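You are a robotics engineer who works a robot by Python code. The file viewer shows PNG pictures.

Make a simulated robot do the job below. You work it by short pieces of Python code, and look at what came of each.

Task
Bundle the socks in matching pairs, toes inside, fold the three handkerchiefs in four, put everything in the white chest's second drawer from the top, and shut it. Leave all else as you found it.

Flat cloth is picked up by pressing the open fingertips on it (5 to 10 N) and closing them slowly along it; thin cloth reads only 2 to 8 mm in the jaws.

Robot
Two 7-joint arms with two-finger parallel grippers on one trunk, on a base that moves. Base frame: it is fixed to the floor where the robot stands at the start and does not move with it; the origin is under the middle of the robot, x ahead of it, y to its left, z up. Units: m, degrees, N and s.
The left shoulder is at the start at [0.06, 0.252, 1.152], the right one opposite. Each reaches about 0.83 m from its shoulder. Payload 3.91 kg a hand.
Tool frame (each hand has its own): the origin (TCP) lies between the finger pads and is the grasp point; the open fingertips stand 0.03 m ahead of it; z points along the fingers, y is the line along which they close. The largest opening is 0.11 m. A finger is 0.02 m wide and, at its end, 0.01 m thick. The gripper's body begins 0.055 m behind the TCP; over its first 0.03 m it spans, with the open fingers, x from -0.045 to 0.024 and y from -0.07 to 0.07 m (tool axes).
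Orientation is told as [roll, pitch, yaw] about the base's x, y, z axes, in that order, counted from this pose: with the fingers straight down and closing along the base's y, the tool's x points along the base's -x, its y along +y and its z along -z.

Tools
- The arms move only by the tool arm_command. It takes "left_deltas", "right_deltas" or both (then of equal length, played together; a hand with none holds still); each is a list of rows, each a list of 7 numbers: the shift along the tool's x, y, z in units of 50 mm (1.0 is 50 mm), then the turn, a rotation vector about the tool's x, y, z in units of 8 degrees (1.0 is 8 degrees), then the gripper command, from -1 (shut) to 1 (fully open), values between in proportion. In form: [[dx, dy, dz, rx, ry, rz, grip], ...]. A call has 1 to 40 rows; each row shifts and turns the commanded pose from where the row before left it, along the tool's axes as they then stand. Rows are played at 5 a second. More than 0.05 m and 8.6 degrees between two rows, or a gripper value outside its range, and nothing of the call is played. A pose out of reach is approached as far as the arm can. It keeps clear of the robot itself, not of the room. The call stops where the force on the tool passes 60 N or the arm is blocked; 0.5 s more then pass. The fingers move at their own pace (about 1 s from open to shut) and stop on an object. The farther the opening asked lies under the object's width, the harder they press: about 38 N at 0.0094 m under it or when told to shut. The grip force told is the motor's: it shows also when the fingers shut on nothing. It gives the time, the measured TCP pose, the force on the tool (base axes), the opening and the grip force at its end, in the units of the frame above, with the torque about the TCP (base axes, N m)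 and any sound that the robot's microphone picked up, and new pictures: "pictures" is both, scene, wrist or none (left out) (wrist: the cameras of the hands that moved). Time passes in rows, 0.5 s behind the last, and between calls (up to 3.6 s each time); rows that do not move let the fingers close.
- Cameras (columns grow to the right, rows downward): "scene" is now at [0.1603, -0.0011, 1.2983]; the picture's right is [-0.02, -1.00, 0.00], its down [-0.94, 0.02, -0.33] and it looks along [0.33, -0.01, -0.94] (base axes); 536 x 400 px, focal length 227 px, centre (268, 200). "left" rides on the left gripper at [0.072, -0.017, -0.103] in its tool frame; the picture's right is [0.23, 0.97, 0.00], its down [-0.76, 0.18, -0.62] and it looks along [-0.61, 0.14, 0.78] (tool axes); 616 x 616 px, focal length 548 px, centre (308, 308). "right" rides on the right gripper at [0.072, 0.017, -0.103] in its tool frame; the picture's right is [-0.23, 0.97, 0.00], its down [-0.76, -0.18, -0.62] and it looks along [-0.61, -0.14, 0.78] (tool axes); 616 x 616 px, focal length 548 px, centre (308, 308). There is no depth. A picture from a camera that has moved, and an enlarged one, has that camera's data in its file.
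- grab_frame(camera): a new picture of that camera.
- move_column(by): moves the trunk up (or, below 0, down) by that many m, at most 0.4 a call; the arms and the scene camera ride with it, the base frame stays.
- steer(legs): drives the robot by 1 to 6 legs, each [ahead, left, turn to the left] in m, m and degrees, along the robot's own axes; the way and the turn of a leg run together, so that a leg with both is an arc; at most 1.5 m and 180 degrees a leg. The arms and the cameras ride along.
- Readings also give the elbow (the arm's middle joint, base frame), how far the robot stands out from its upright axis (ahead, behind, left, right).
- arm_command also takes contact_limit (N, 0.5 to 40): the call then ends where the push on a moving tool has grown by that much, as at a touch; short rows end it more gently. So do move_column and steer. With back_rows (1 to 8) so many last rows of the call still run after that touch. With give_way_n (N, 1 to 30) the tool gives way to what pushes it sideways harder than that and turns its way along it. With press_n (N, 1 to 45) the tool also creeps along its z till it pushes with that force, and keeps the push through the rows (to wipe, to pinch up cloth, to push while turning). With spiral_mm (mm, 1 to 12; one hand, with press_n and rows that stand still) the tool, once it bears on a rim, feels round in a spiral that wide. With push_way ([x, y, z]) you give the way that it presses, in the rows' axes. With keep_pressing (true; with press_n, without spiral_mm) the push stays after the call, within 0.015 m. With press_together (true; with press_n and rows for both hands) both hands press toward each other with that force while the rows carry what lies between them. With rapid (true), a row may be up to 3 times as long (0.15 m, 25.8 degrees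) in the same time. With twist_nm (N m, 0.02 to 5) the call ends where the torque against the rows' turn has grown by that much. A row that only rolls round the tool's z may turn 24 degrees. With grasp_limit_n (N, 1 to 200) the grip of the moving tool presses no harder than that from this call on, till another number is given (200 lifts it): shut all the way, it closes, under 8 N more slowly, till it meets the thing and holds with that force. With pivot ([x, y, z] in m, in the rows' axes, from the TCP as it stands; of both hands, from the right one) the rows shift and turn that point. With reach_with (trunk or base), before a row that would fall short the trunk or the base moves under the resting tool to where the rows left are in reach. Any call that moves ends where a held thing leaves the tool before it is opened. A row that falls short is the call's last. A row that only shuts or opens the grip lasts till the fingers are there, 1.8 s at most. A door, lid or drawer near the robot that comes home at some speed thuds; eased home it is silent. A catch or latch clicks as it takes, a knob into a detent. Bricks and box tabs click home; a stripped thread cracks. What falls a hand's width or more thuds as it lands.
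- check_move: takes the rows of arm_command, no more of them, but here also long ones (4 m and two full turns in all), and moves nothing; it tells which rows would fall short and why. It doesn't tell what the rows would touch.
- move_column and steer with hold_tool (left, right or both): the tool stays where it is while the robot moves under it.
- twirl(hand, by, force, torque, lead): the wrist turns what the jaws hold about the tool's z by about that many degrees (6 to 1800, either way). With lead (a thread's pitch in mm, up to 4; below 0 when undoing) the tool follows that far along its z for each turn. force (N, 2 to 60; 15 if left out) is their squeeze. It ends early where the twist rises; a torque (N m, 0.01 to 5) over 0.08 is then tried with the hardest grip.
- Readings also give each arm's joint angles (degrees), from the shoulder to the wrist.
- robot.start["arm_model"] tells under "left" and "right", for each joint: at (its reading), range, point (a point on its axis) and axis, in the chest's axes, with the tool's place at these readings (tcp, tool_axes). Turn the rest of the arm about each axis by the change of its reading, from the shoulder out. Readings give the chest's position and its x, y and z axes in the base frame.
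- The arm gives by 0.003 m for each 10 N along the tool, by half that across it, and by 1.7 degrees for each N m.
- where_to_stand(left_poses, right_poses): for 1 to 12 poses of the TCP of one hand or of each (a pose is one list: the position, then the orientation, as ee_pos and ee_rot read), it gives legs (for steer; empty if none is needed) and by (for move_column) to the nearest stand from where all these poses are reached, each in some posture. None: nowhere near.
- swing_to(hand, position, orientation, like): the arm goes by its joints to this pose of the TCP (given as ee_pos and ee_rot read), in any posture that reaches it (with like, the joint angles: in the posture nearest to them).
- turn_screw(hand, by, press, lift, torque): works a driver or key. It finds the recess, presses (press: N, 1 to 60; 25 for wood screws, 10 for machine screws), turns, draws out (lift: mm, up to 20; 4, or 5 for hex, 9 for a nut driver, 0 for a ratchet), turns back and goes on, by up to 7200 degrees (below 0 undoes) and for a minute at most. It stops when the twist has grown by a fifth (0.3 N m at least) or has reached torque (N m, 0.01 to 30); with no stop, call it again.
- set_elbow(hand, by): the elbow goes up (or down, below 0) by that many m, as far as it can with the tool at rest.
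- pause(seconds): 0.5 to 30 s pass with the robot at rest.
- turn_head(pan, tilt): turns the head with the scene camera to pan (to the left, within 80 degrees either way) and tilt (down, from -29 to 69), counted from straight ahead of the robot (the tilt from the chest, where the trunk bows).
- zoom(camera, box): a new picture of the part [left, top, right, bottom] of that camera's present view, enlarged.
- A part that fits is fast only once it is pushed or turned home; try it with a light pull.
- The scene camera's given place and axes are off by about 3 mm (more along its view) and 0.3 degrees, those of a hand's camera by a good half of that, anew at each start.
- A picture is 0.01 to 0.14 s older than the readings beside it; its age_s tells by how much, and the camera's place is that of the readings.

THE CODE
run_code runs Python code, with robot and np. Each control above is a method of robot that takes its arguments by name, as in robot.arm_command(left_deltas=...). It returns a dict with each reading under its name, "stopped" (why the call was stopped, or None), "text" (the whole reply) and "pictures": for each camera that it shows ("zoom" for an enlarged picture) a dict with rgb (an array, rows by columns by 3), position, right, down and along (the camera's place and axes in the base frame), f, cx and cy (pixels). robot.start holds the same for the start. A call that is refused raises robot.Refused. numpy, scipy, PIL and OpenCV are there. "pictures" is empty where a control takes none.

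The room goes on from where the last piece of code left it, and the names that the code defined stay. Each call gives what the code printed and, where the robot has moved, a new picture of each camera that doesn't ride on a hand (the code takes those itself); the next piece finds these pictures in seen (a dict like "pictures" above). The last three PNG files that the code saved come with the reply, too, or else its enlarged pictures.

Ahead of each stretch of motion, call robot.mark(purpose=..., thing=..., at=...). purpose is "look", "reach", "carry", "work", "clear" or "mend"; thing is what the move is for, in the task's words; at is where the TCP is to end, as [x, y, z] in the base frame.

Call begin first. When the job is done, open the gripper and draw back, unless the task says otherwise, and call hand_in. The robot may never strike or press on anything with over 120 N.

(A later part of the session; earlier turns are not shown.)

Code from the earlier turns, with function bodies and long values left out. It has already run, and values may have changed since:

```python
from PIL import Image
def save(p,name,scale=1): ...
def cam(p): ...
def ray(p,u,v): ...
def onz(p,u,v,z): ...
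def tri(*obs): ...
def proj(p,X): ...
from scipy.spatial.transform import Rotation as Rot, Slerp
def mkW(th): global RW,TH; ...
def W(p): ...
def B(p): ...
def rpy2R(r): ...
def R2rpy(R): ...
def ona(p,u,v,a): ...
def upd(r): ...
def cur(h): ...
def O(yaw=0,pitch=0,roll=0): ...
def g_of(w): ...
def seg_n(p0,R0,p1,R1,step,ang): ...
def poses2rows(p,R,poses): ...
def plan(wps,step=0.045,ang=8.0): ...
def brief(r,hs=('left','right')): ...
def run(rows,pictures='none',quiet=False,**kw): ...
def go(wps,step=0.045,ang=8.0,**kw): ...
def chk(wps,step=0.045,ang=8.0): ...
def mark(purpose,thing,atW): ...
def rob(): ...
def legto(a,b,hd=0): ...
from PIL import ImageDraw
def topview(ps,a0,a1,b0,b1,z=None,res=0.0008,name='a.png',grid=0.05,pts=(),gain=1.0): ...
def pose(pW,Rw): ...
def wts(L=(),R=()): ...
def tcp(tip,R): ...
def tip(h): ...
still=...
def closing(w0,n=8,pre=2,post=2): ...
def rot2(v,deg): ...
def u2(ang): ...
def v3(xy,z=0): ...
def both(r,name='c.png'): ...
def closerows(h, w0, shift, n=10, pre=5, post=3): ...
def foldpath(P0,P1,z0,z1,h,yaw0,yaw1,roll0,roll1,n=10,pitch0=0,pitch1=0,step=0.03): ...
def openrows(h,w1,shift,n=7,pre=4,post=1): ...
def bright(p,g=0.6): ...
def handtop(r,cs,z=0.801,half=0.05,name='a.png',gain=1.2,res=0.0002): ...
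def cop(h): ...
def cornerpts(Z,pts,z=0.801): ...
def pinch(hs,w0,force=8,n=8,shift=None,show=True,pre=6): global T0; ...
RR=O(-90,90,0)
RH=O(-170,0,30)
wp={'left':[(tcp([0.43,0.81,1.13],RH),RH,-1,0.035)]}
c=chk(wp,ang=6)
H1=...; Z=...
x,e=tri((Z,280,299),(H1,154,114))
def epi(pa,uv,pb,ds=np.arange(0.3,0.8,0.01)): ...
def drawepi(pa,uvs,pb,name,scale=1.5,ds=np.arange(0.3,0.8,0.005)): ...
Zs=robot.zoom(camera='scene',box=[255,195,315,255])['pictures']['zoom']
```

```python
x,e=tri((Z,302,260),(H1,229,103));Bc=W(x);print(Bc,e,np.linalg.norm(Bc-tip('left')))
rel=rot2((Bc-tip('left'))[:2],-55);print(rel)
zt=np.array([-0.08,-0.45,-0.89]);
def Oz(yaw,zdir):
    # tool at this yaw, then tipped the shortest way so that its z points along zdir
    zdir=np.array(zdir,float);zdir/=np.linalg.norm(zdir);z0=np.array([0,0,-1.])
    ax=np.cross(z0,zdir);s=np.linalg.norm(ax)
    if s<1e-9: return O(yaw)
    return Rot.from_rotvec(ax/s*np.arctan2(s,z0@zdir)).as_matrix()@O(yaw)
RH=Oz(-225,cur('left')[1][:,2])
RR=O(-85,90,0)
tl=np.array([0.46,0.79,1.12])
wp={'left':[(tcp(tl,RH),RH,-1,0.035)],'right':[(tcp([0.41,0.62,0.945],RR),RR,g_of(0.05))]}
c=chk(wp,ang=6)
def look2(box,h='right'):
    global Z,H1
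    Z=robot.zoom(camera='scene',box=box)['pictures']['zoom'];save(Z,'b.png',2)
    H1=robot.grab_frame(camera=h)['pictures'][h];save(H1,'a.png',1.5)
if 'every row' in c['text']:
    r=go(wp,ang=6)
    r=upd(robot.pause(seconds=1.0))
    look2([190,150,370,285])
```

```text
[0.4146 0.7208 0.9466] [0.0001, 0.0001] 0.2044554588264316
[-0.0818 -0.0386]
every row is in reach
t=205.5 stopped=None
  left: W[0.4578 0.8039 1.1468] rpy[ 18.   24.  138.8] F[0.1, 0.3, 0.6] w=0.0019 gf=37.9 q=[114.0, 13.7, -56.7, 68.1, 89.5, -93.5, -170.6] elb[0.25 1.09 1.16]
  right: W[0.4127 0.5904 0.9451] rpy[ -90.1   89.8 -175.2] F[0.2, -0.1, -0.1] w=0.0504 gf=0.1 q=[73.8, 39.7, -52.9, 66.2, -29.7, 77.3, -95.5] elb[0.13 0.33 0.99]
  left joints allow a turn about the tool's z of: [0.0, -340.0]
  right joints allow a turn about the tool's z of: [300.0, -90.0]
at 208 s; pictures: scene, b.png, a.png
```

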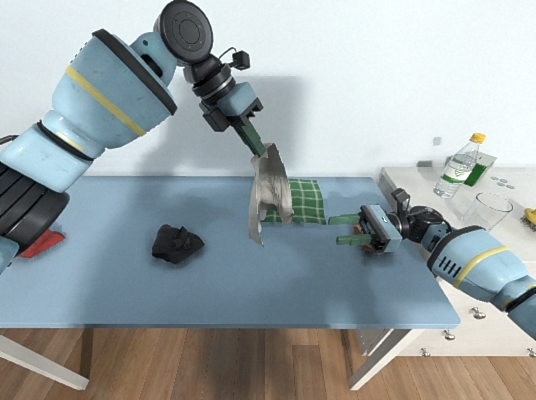

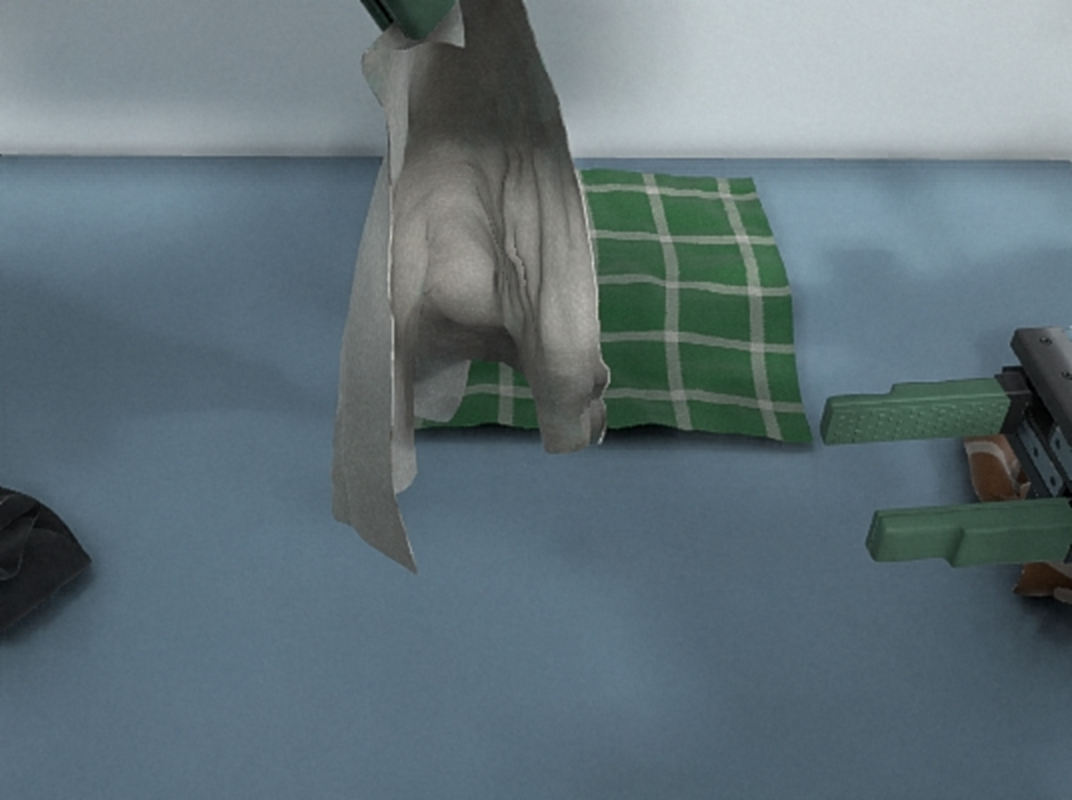

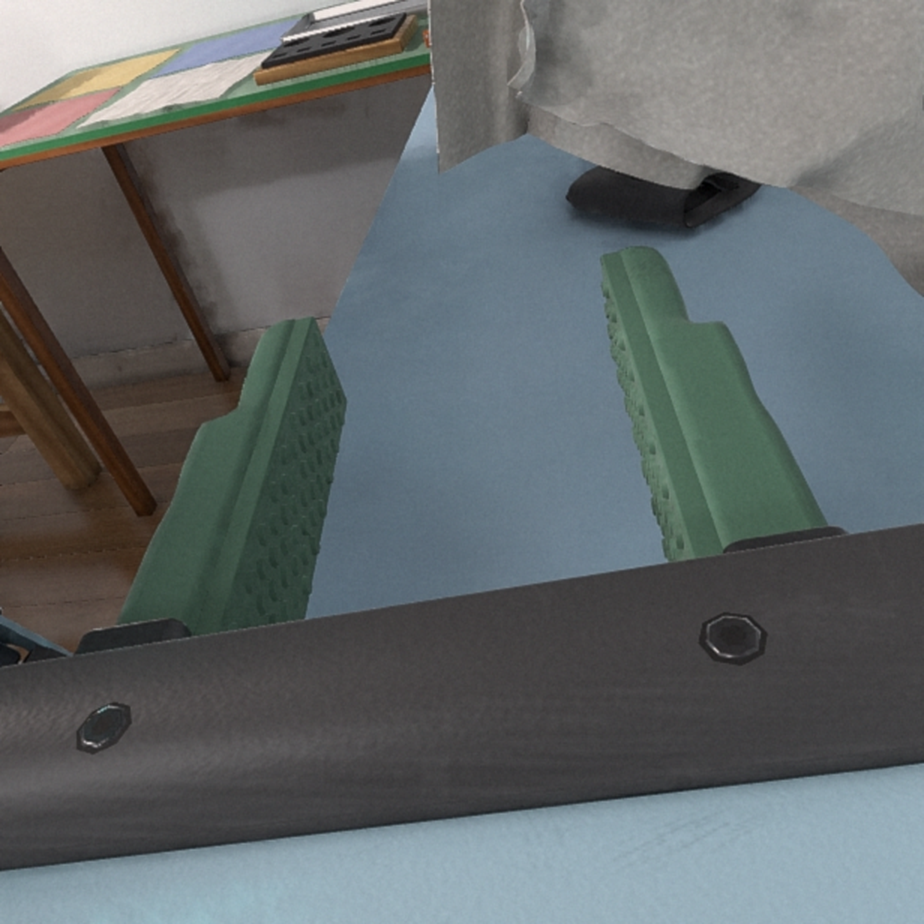

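```python
x,e=tri((Z,208,286),(H1,440/1.5,173/1.5));Bc=W(x);print('B',Bc,e,np.linalg.norm(Bc-tip('left')))
x,e=tri((Z,166.5,258),(H1,528/1.5,133/1.5));Bk=W(x);print('crease',Bk,e)
x,e=tri((Z,302,220),(H1,510/1.5,84/1.5));print('D',W(x),e)
drawepi(Z,[(208,286),(166.5,258),(197,240),(196,200),(302,220)],H1,'a.png')
```

```text
B [0.3812 0.7976 0.9151] [0.0022, 0.0022] 0.2202840412023196
crease [0.4134 0.8331 0.9116] [0.0018, 0.0018]
D [0.4172 0.7246 0.9568] [0.0012, 0.0012]
at 208 s; pictures: a.png
```

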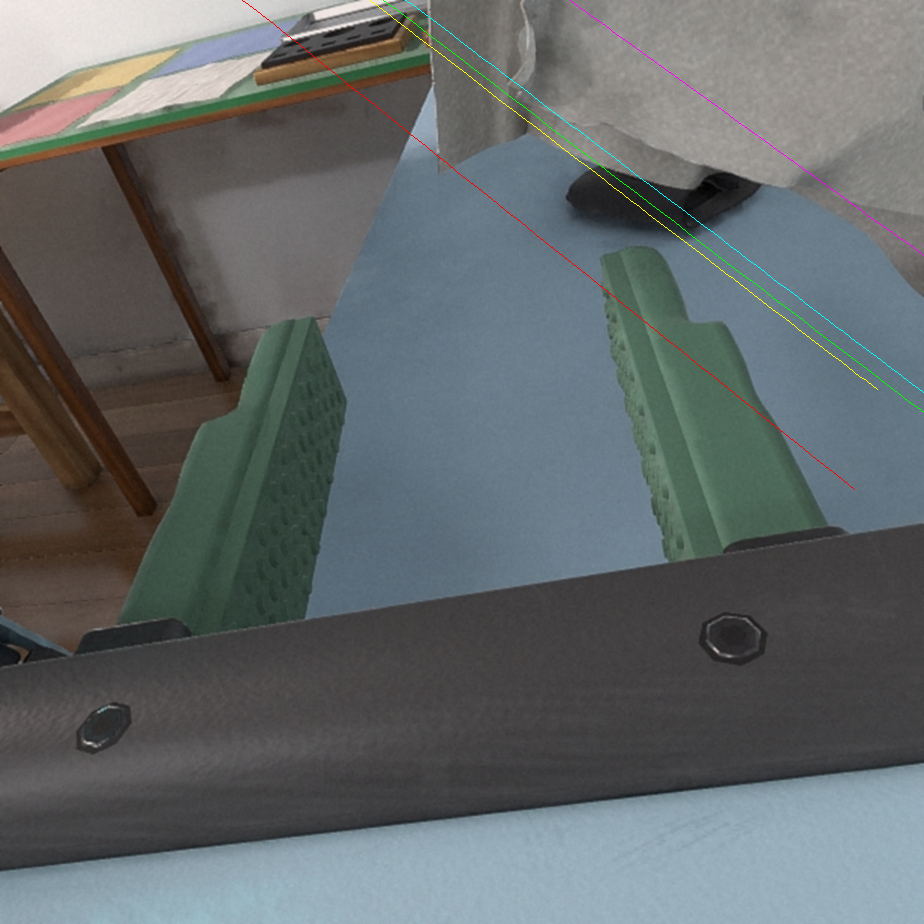

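```python
RR=O(-128,90,0);dz_=RR[:,2];print(dz_)
tg=Bc+0.025*dz_+[0,0,0.017]
wp={'right':[(tcp([0.35,0.68,0.935],O(-112,90)),O(-112,90),g_of(0.05)),(tcp(tg-0.055*dz_,RR),RR,g_of(0.05),0.03)]}
c=chk(wp)
if 'every row' in c['text']:
    mark("mend","white handkerchief",tg)
    r=go(wp)
    look2([210,170,330,260])
    print(proj(Z,B(Bc))*2,proj(H1,B(Bc))*1.5)
```

```text
[ 0.6157  0.788  -0.    ]
every row is in reach
t=210.1 stopped=None
  right: W[0.344  0.7506 0.933 ] rpy[ 84.   89.7 -43.9] F[-0.1, -0.2, -0.2] w=0.0504 gf=0.1 q=[61.9, 41.6, -68.3, 116.4, -36.0, -14.4, -95.6] elb[0.08 0.33 0.95]
  right joints allow a turn about the tool's z of: [330.0, -140.0]
[446.9053 687.1198] [476.4273 326.7509]
at 210 s; pictures: scene, b.png, a.png
```

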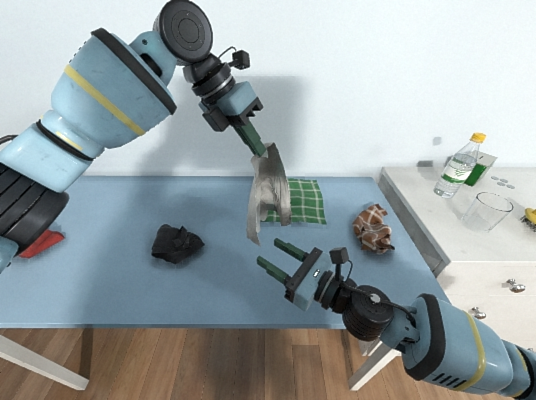

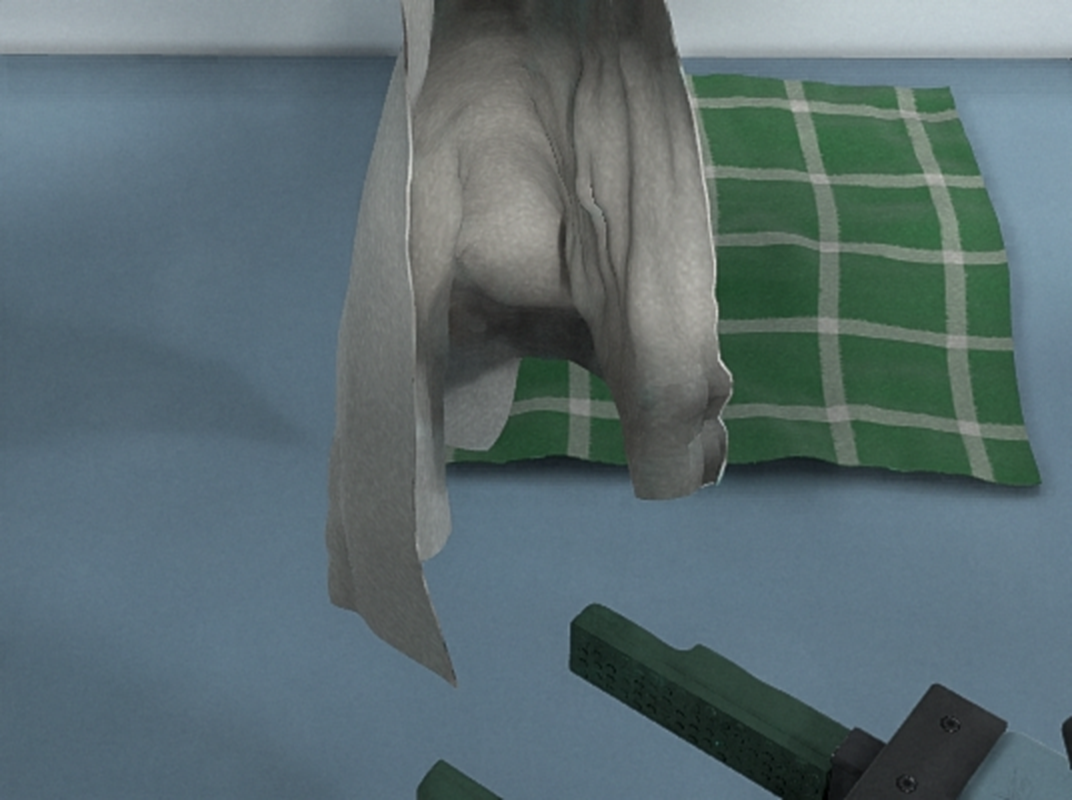

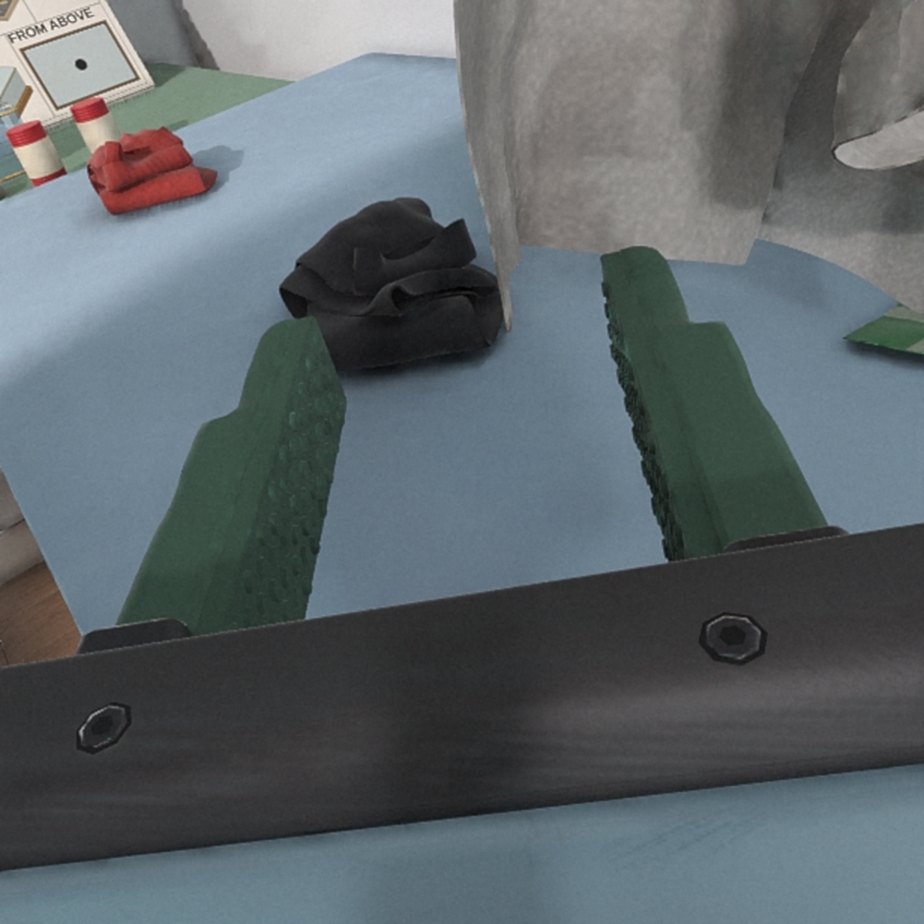

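```python
x,e=tri((Z,228,343),(H1,508/1.5,331/1.5));Bc=W(x);print('B',Bc,e)
tg=Bc+0.026*dz_+[0,0,0.017]
r=go({'right':[(tcp(tg,RR),RR,g_of(0.045),0.02),(None,None,0),(None,None,-1)][::2]},pictures='wrist')
look2([210,170,330,260])
```

```text
B [0.3868 0.7953 0.9105] [0.0012, 0.0012]
t=211.8 stopped=None
  right: W[0.3841 0.7915 0.9272] rpy[-111.2   89.8  121. ] F[-0.1, 0.4, -0.4] w=0.0018 gf=38.2 q=[66.5, 32.7, -70.0, 105.9, -34.9, -13.1, -95.6] elb[0.12 0.37 0.94]
  right joints allow a turn about the tool's z of: [300.0, -140.0]
at 212 s; pictures: scene, b.png, a.png
```

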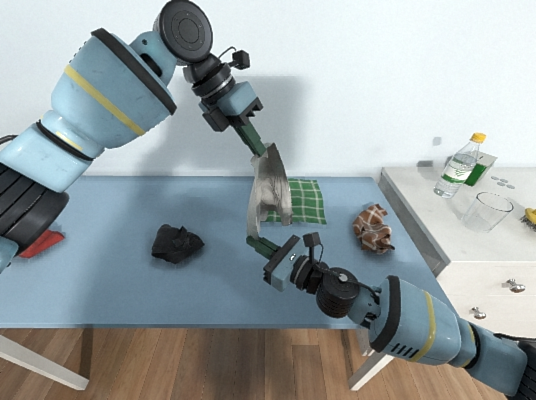

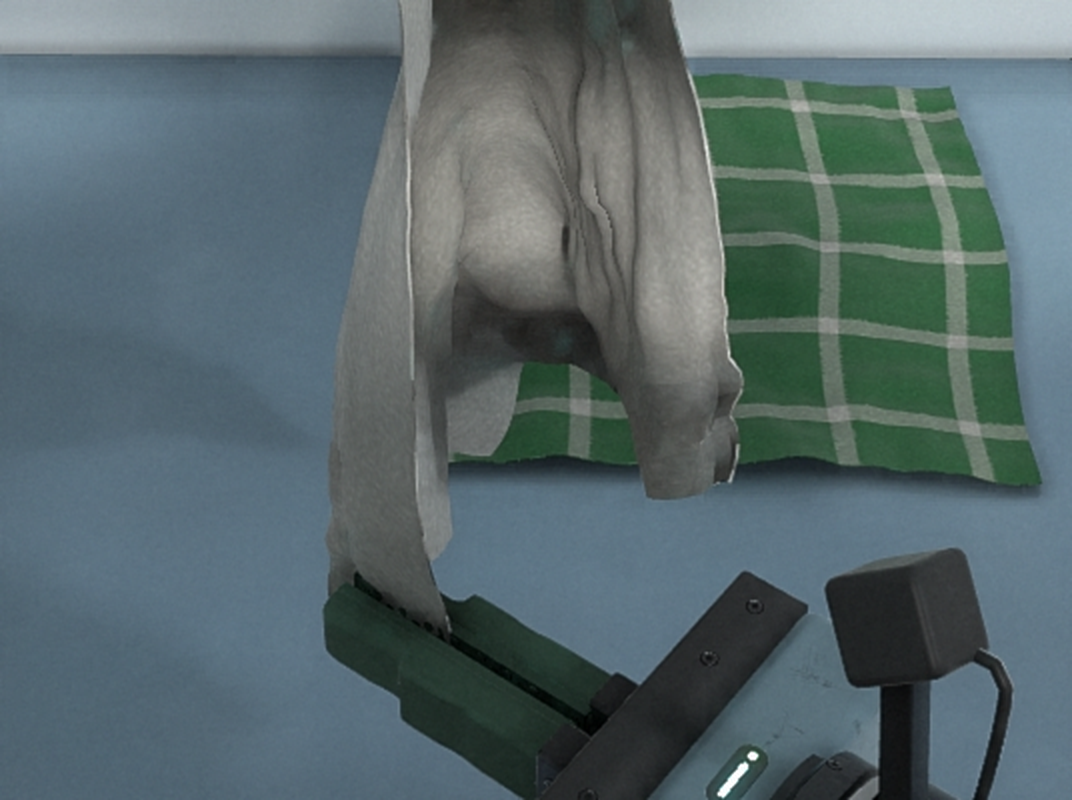

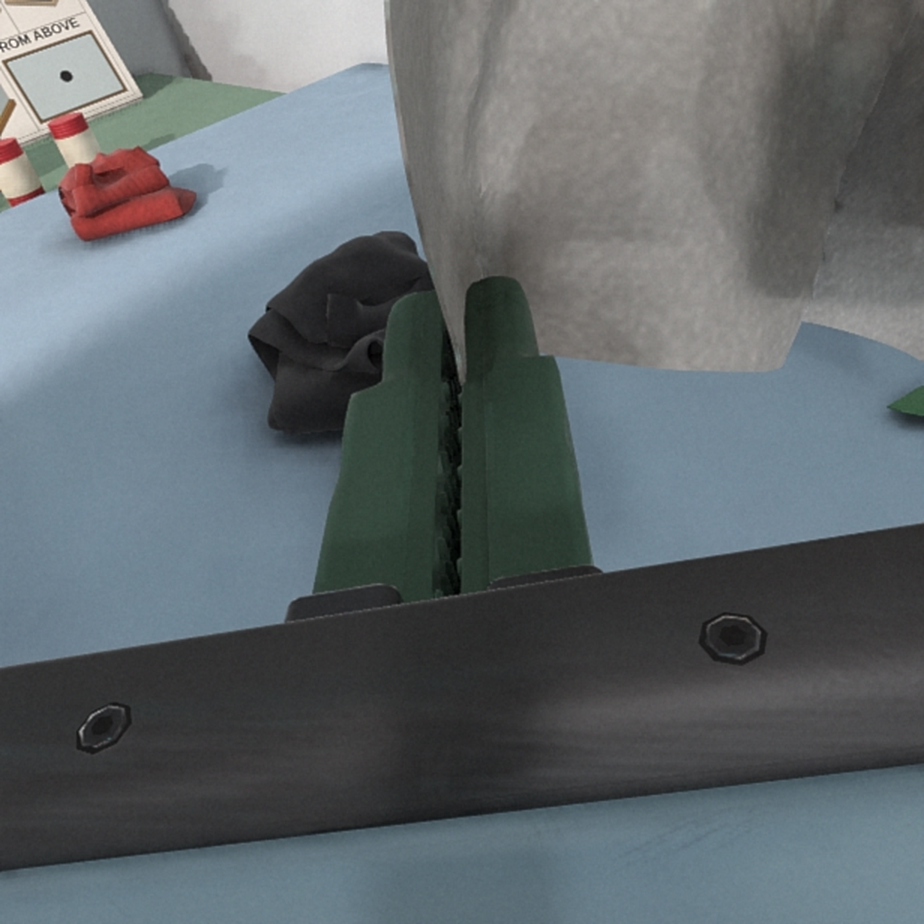

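```python
def slerpR(R0,R1,t): return R0@Rot.from_rotvec(Rot.from_matrix(R0.T@R1).as_rotvec()*t).as_matrix()
def duo(tl1,Rl1,tr1,Rr1,n=8,step=0.035,g=-1):
    # both hands from here to the goals, the line between the fingertips turning and keeping its length
    a0,b0=tip('left'),tip('right');tl1=np.array(tl1,float);tr1=np.array(tr1,float)
    Rl0,Rr0=cur('left')[1],cur('right')[1];v0=a0-b0;v1=tl1-tr1;out={'left':[],'right':[]}
    for k in range(1,n+1):
        t=k/n;m=(a0+b0)/2*(1-t)+(tl1+tr1)/2*t
        v=v0/np.linalg.norm(v0)*(1-t)+v1/np.linalg.norm(v1)*t;v*=(np.linalg.norm(v0)*(1-t)+np.linalg.norm(v1)*t)/np.linalg.norm(v)
        Rl=slerpR(Rl0,Rl1,t);Rr=slerpR(Rr0,Rr1,t)
        out['left'].append((tcp(m+v/2,Rl),Rl,g,step));out['right'].append((tcp(m-v/2,Rr),Rr,g,step))
    return out
wp=duo([0.42,0.858,1.05],O(-90,-28,5),[0.42,0.662,1.05],O(-90,18,5),n=9)
c=chk(wp)
if 'every row' in c['text']:
    mark("mend","white handkerchief",[0.42,0.87,1.075])
    r=go(wp)
    Z=robot.zoom(camera='scene',box=[170,140,390,305])['pictures']['zoom'];save(Z,'b.png',2)
```

```text
every row is in reach
t=216.0 stopped=None
  left: W[0.417  0.8719 1.0758] rpy[  5.1 -28.1 -90. ] F[0.0, 0.3, 0.4] w=0.0019 gf=37.5 q=[104.7, 29.7, -58.8, 89.6, 91.1, -89.1, -31.0] elb[0.22 1.17 1.12]
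  right: W[0.4173 0.6532 1.0786] rpy[  5.1  18.1 -90. ] F[0.1, -0.1, -0.8] w=0.0016 gf=38.8 q=[156.9, 22.9, -136.8, 88.5, -36.0, 54.2, -53.8] elb[0.16 0.42 1.35]
  left joints allow a turn about the tool's z of: [140.0, -200.0]
  right joints allow a turn about the tool's z of: [230.0, -130.0]
at 216 s; pictures: scene, b.png
```

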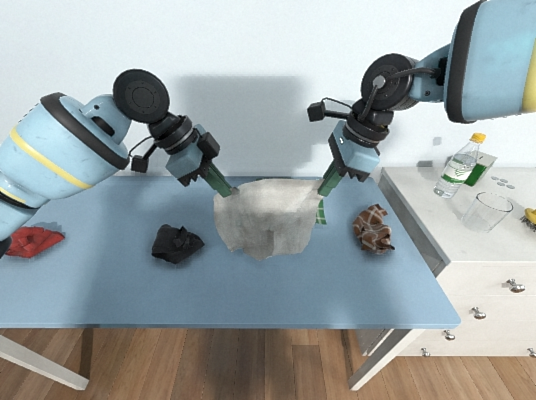

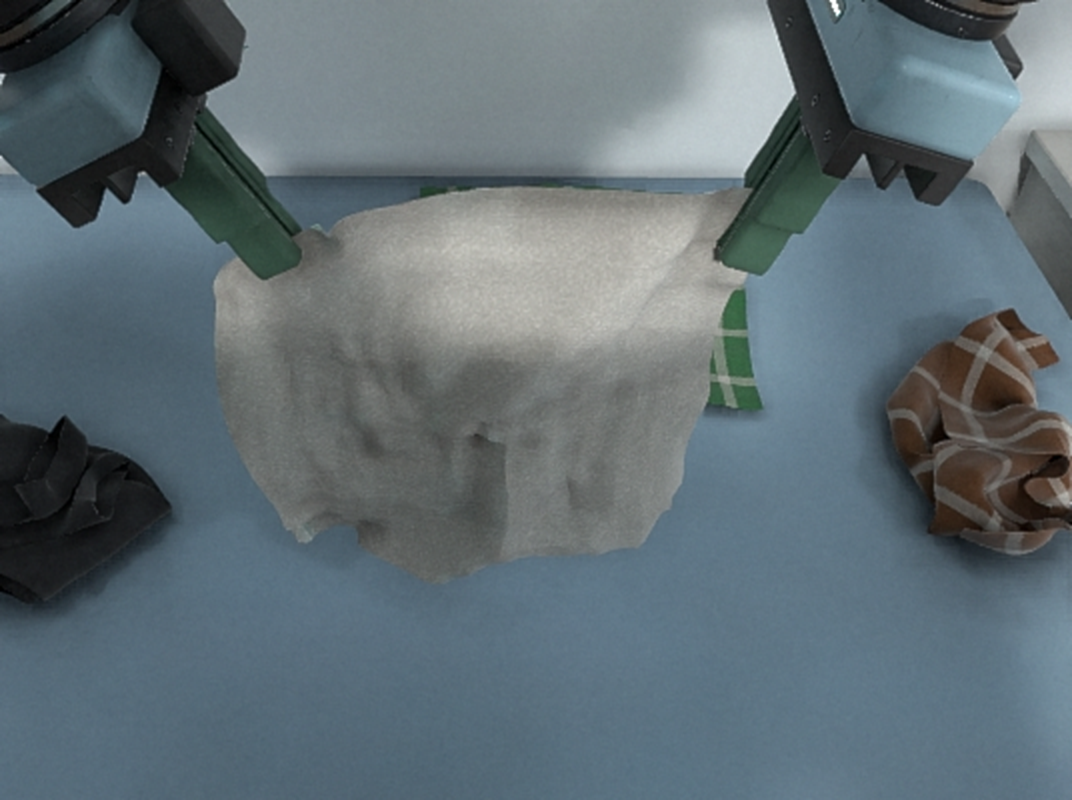

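```python
bl,br=0.85,0.652
path=[(0.50,1.055,0),(0.52,1.035,5),(0.47,0.995,15),(0.39,0.935,25),(0.31,0.88,30),(0.255,0.85,32)]
wp={'left':[(tcp([a,bl,z],O(-90,-22,ro)),O(-90,-22,ro),-1,0.025) for a,z,ro in path],'right':[(tcp([a,br,z+0.004],O(-90,12,ro)),O(-90,12,ro),-1,0.025) for a,z,ro in path]}
c=chk(wp)
if 'every row' in c['text']:
    mark("mend","white handkerchief",[0.24,0.86,0.875])
    r=go(wp)
    Z=robot.zoom(camera='scene',box=[180,205,380,355])['pictures']['zoom'];save(Z,'b.png',2)
    topview([Z],0.23,0.58,0.58,0.92,name='a.png',res=0.0005,z=0.802,grid=0.02,gain=1.2)
```

```text
every row is in reach
t=220.9 stopped=None
  left: W[0.2389 0.86   0.8744] rpy[ 31.9 -22.1 -90.1] F[0.1, 0.1, 0.7] w=0.0019 gf=38.4 q=[76.5, 40.9, -82.0, 139.0, 23.9, -81.0, 9.6] elb[0.13 1.23 0.99]
  right: W[0.2387 0.6459 0.8793] rpy[ 31.7  12.  -89.9] F[0.0, -0.2, -0.1] w=0.0016 gf=38.1 q=[120.6, 39.3, -125.0, 141.9, -149.1, 69.9, 32.5] elb[0.19 0.34 1.16]
  left joints allow a turn about the tool's z of: [250.0, -230.0]
  right joints allow a turn about the tool's z of: [200.0, -230.0]
at 221 s; pictures: scene, b.png, a.png
```

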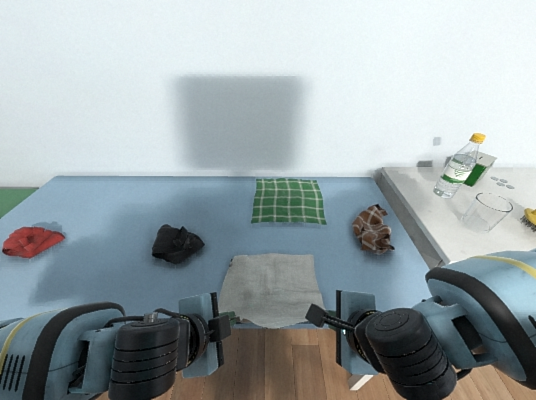

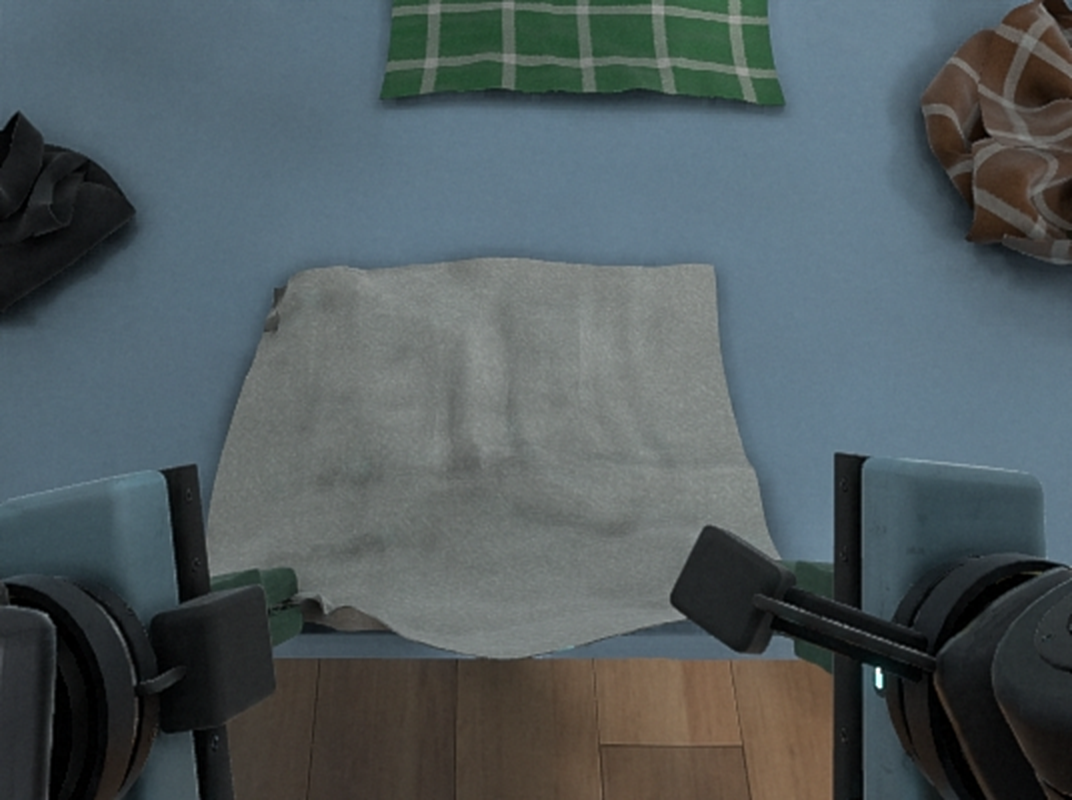

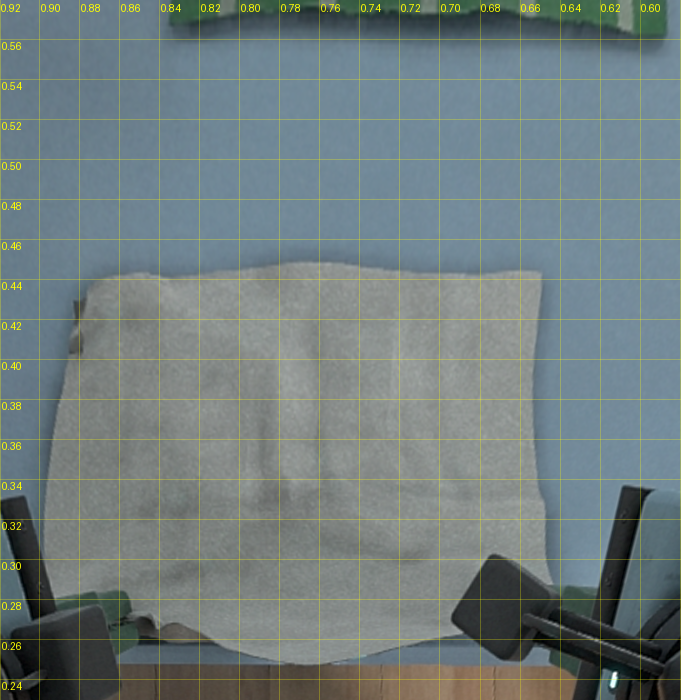

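```python
path=[(0.275,0.868,24),(0.305,0.882,14),(0.34,0.882,3),(0.375,0.868,-8),(0.402,0.845,-18),(0.418,0.819,-26)]
wp={'left':[(tcp([a-0.004*i/5,0.85+0.003*i/5,z+0.002],O(-90,-22+1.5*i,ro)),O(-90,-22+1.5*i,ro),-1,0.02) for i,(a,z,ro) in enumerate(path)],
    'right':[(tcp([a+0.005*i/5,0.652+0.006*i/5,z-0.003*i/5],O(-90,12-1.6*i,ro)),O(-90,12-1.6*i,ro),-1,0.02) for i,(a,z,ro) in enumerate(path)]}
c=chk(wp)
if 'every row' in c['text']:
    mark("work","white handkerchief",[0.427,0.86,0.847])
    r=go(wp,pictures='wrist');both(r)
    Z=robot.zoom(camera='scene',box=[190,210,350,330])['pictures']['zoom'];save(Z,'b.png',2)
```

```text
every row is in reach
t=224.6 stopped=None
  left: W[0.4274 0.8599 0.8476] rpy[-26.  -14.4 -90. ] F[-0.1, 0.1, 0.5] w=0.0019 gf=38.4 q=[96.8, 6.0, -74.4, 38.5, 93.3, -99.4, -61.1] elb[0.24 1.04 1.06]
  right: W[0.4364 0.6561 0.8433] rpy[-26.    4.  -89.9] F[0.1, 0.1, -0.4] w=0.0016 gf=37.9 q=[108.4, 3.7, -113.8, 32.8, -57.9, 93.1, -65.5] elb[0.25 0.53 1.1 ]
  left joints allow a turn about the tool's z of: [110.0, -230.0]
  right joints allow a turn about the tool's z of: [240.0, -110.0]
at 225 s; pictures: scene, c.png, b.png
```

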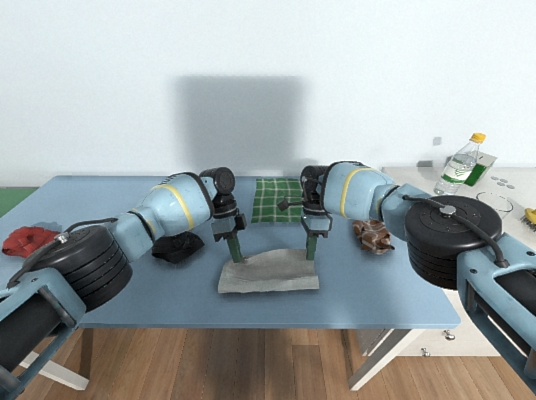

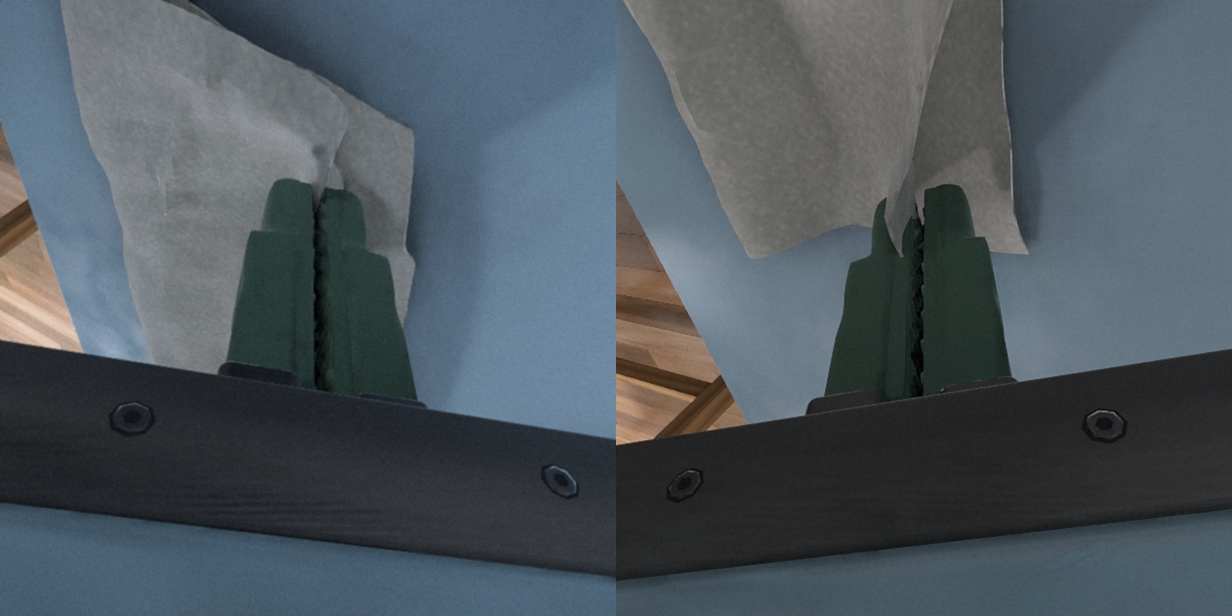

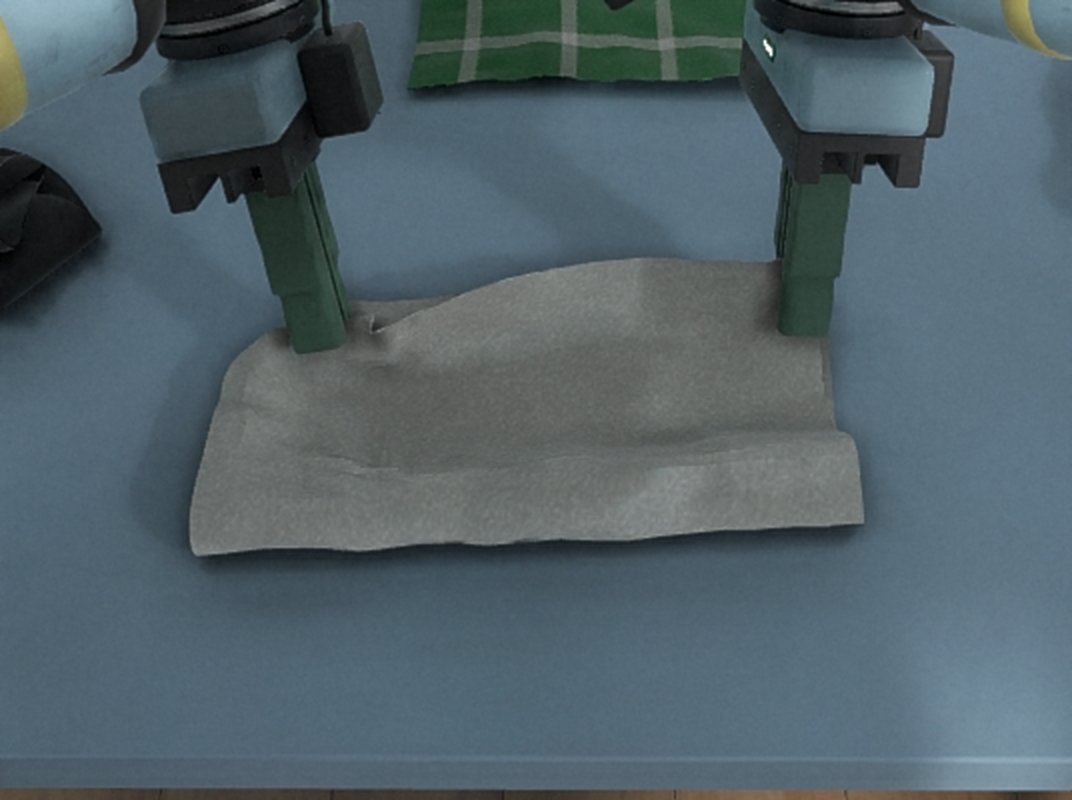

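```python
Rl=O(-90,-10,-26);Rr=O(-90,0,-12);g=g_of(0.045)
a=tip('left');b=tip('right')
l1=np.array([0.414,0.853,0.842]);l2=l1+[0.020,0,-0.004]
wp={'left':[(tcp(l1,Rl),Rl,-1,0.012),(tcp(l2,Rl),Rl,g,0.005),(None,None,None),(tcp(l2+[0,0,0.004],Rl),Rl,g)],
    'right':[(None,None,-1),(tcp(b+[0.021,0,-0.001],Rr),Rr,g,0.005),(tcp([0.465,0.662,0.809],O(-90)),O(-90),g,0.01),(tcp([0.485,0.662,0.809],O(-90)),O(-90),g,0.01)]}
c=chk(wp)
if 'every row' in c['text']:
    mark("clear","white handkerchief",l2+[0,0,0.03])
    r=go(wp,pictures='wrist');both(r)
    Z=robot.zoom(camera='scene',box=[190,210,350,330])['pictures']['zoom'];save(Z,'b.png',2)
```

```text
every row is in reach
t=227.3 stopped=None
  left: W[0.4466 0.8574 0.8674] rpy[-26.2 -10.3 -89.8] F[0.0, 0.0, 0.4] w=0.0453 gf=0.0 q=[101.9, -4.3, -75.8, 18.4, 90.5, -102.9, -68.9] elb[0.24 0.98 1.09]
  right: W[0.4851 0.6607 0.839 ] rpy[  0.   -0.2 -90.2] F[-0.3, 0.1, -0.1] w=0.0454 gf=0.0 q=[115.6, 9.3, -120.0, 53.8, -70.9, 66.7, -49.6] elb[0.25 0.5  1.14]
  left joints allow a turn about the tool's z of: [100.0, -250.0]
  right joints allow a turn about the tool's z of: [230.0, -120.0]
at 227 s; pictures: scene, c.png, b.png
```

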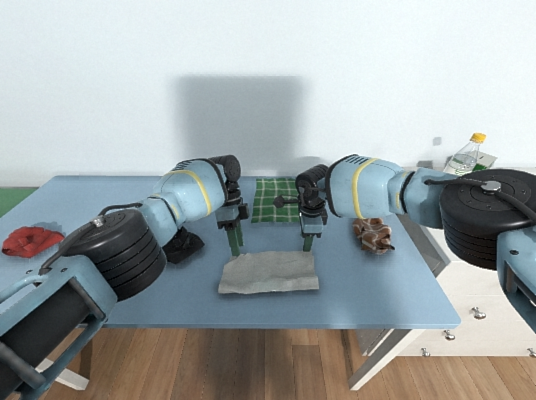

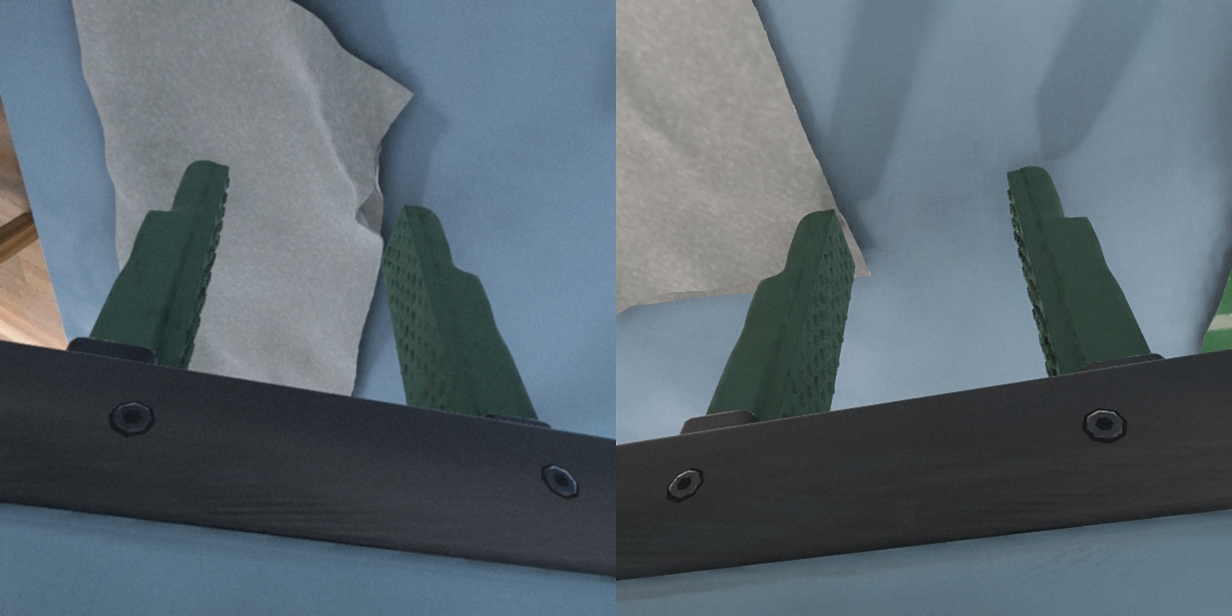

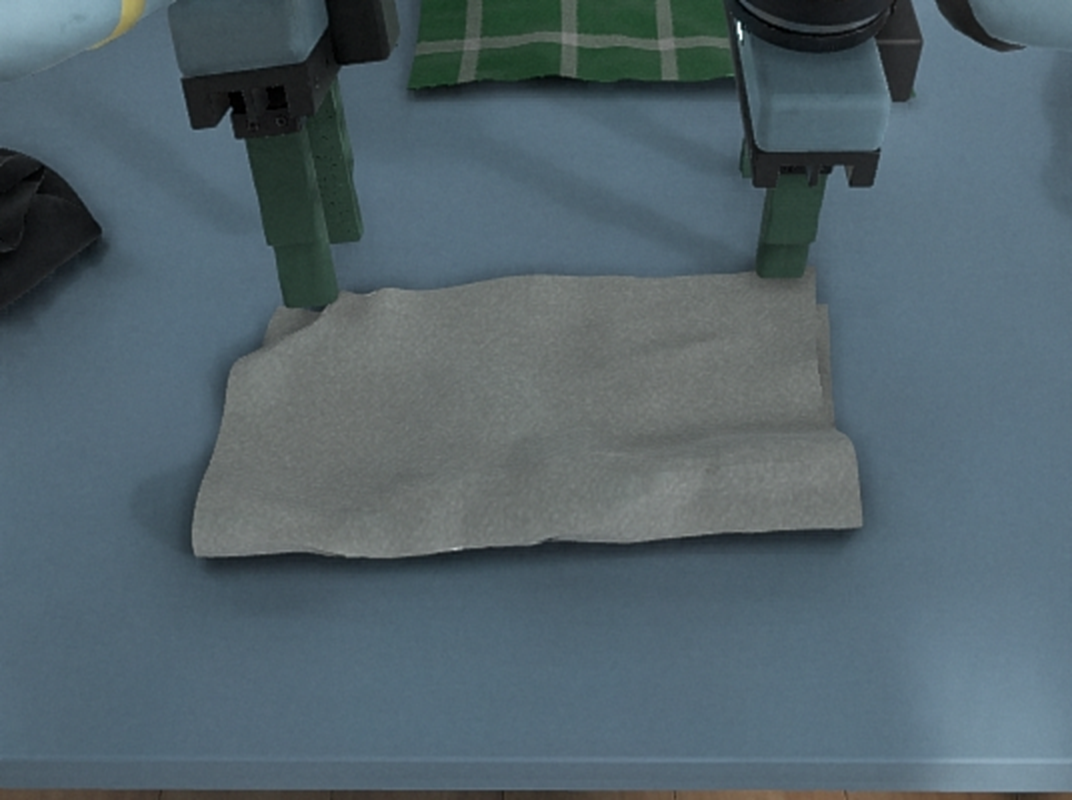

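```python
topview([Z],0.28,0.52,0.60,0.94,name='a.png',res=0.0004,z=0.804,grid=0.02,gain=1.2)
def clampR(side,lean=72,splay=24,yaw=-90):
    # fingers pointing ahead and a little down, jaws closing up-and-down, turned inward by splay
    return Rot.from_euler('z',-splay if side=='left' else splay,degrees=True).as_matrix()@O(yaw,0,lean)
print(rob(),clampR('left')[:,2],clampR('right')[:,2])
for lean in (60,72,85):
    print(lean,robot.check_move(**plan({'left':[(tcp([0.25,0.90,0.90],O(-90,0,20)),O(-90,0,20),None),(tcp([0.255,0.825,0.803],clampR('left',lean)),clampR('left',lean),None)],
      'right':[(tcp([0.25,0.65,0.90],O(-90,0,20)),O(-90,0,20),None),(tcp([0.255,0.73,0.803],clampR('right',lean)),clampR('right',lean),None)]}))['text'])
```

```text
(array([-0.147,  0.778]), np.float64(-0.10000000000000142)) [ 0.8688 -0.3868 -0.309 ] [ 0.8688  0.3868 -0.309 ]
60 right hand would fall short: row 10, 11, 12 (row 10: joint 5 at its end (1 is at the shoulder); short by 0.006 m and 2.0 degrees; another posture of the arm reaches the last pose; with reach_with the robot looks for a place from which the rows are in reach)
72 right hand would fall short: row 11, 12, 13, 14 (row 11: joint 3, 5 at its end (1 is at the shoulder); short by 0.013 m and 6.0 degrees; another posture of the arm reaches the last pose; with reach_with the robot looks for a place from which the rows are in reach)
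85 right hand would fall short: row 11, 12, 13, 14, 15 (row 11: joint 3, 4, 5 at its end (1 is at the shoulder); short by 0.016 m and 8.0 degrees; another posture of the arm reaches the last pose; with reach_with the robot looks for a place from which the rows are in reach)
at 227 s; pictures: scene, a.png
```

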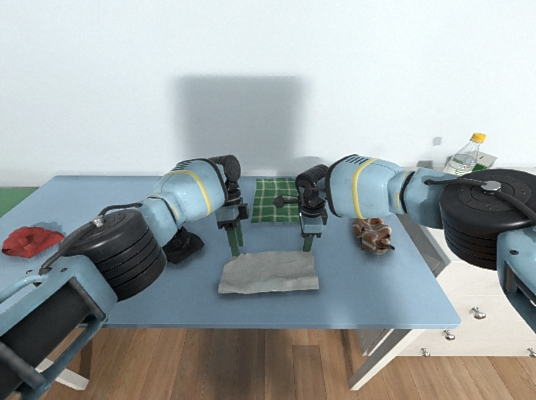

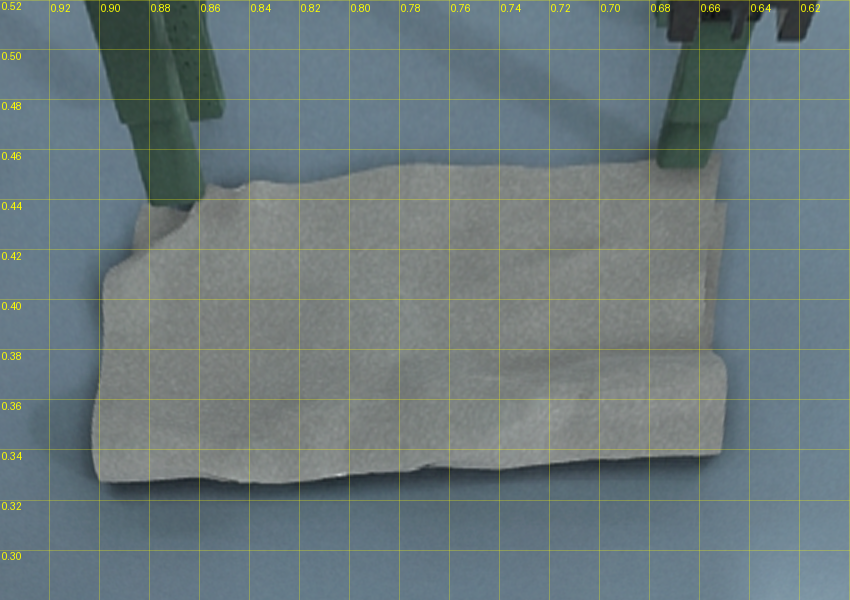

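```python
def dragrows(h,dxy,dyaw,g,pre=5,step=0.015,ang=5):
    p,R=cur(h);n=int(np.ceil(max(np.linalg.norm(dxy)/step,abs(dyaw)/ang)))
    ps=[(p+v3(np.array(dxy)*k/n),Rot.from_euler('z',dyaw*k/n,degrees=True).as_matrix()@R,g) for k in range(1,n+1)]
    return still(g,pre)+poses2rows(p,R,ps)
pc=np.array([0.395,0.770]);RH=O(2.5);gw=g_of(0.10)
a=tip('left');b=tip('right')
wp={'left':[(tcp([0.425,0.84,0.865],O(-70,-5,-12)),O(-70,-5,-12),0.3),(tcp([*pc,0.85],RH),RH,gw),(tcp([*pc,0.812],RH),RH,gw,0.02)],
    'right':[(tcp(b+[0,-0.02,0.06],O(-90)),O(-90),g_of(0.045)),(tcp([0.33,0.50,0.93],O(-90)),O(-90),g_of(0.06)),(None,None,None)]}
c=chk(wp)
if 'every row' in c['text']:
    mark("reach","white handkerchief",[*pc,0.835])
    go(wp,quiet=True)
    mark("work","white handkerchief",[0.354,0.772,0.835])
    r=run({'left_deltas':dragrows('left',np.array([0.354,0.772])-pc,-92.5,gw)},press_n=5,pictures='wrist');both(r)
    Z=robot.zoom(camera='scene',box=[180,215,370,357])['pictures']['zoom'];save(Z,'b.png',2)
```

```text
every row is in reach
t=236.1 stopped=None
  left: W[0.3542 0.7719 0.8335] rpy[  0.2  -0.2 -89.9] F[0.9, -0.2, 4.7] w=0.1001 gf=0.1 q=[97.7, 9.3, -89.0, 81.3, 73.2, -85.5, -17.2] elb[0.23 1.06 1.06]
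  left joints allow a turn about the tool's z of: [150.0, -210.0]
at 236 s; pictures: scene, c.png, b.png
```

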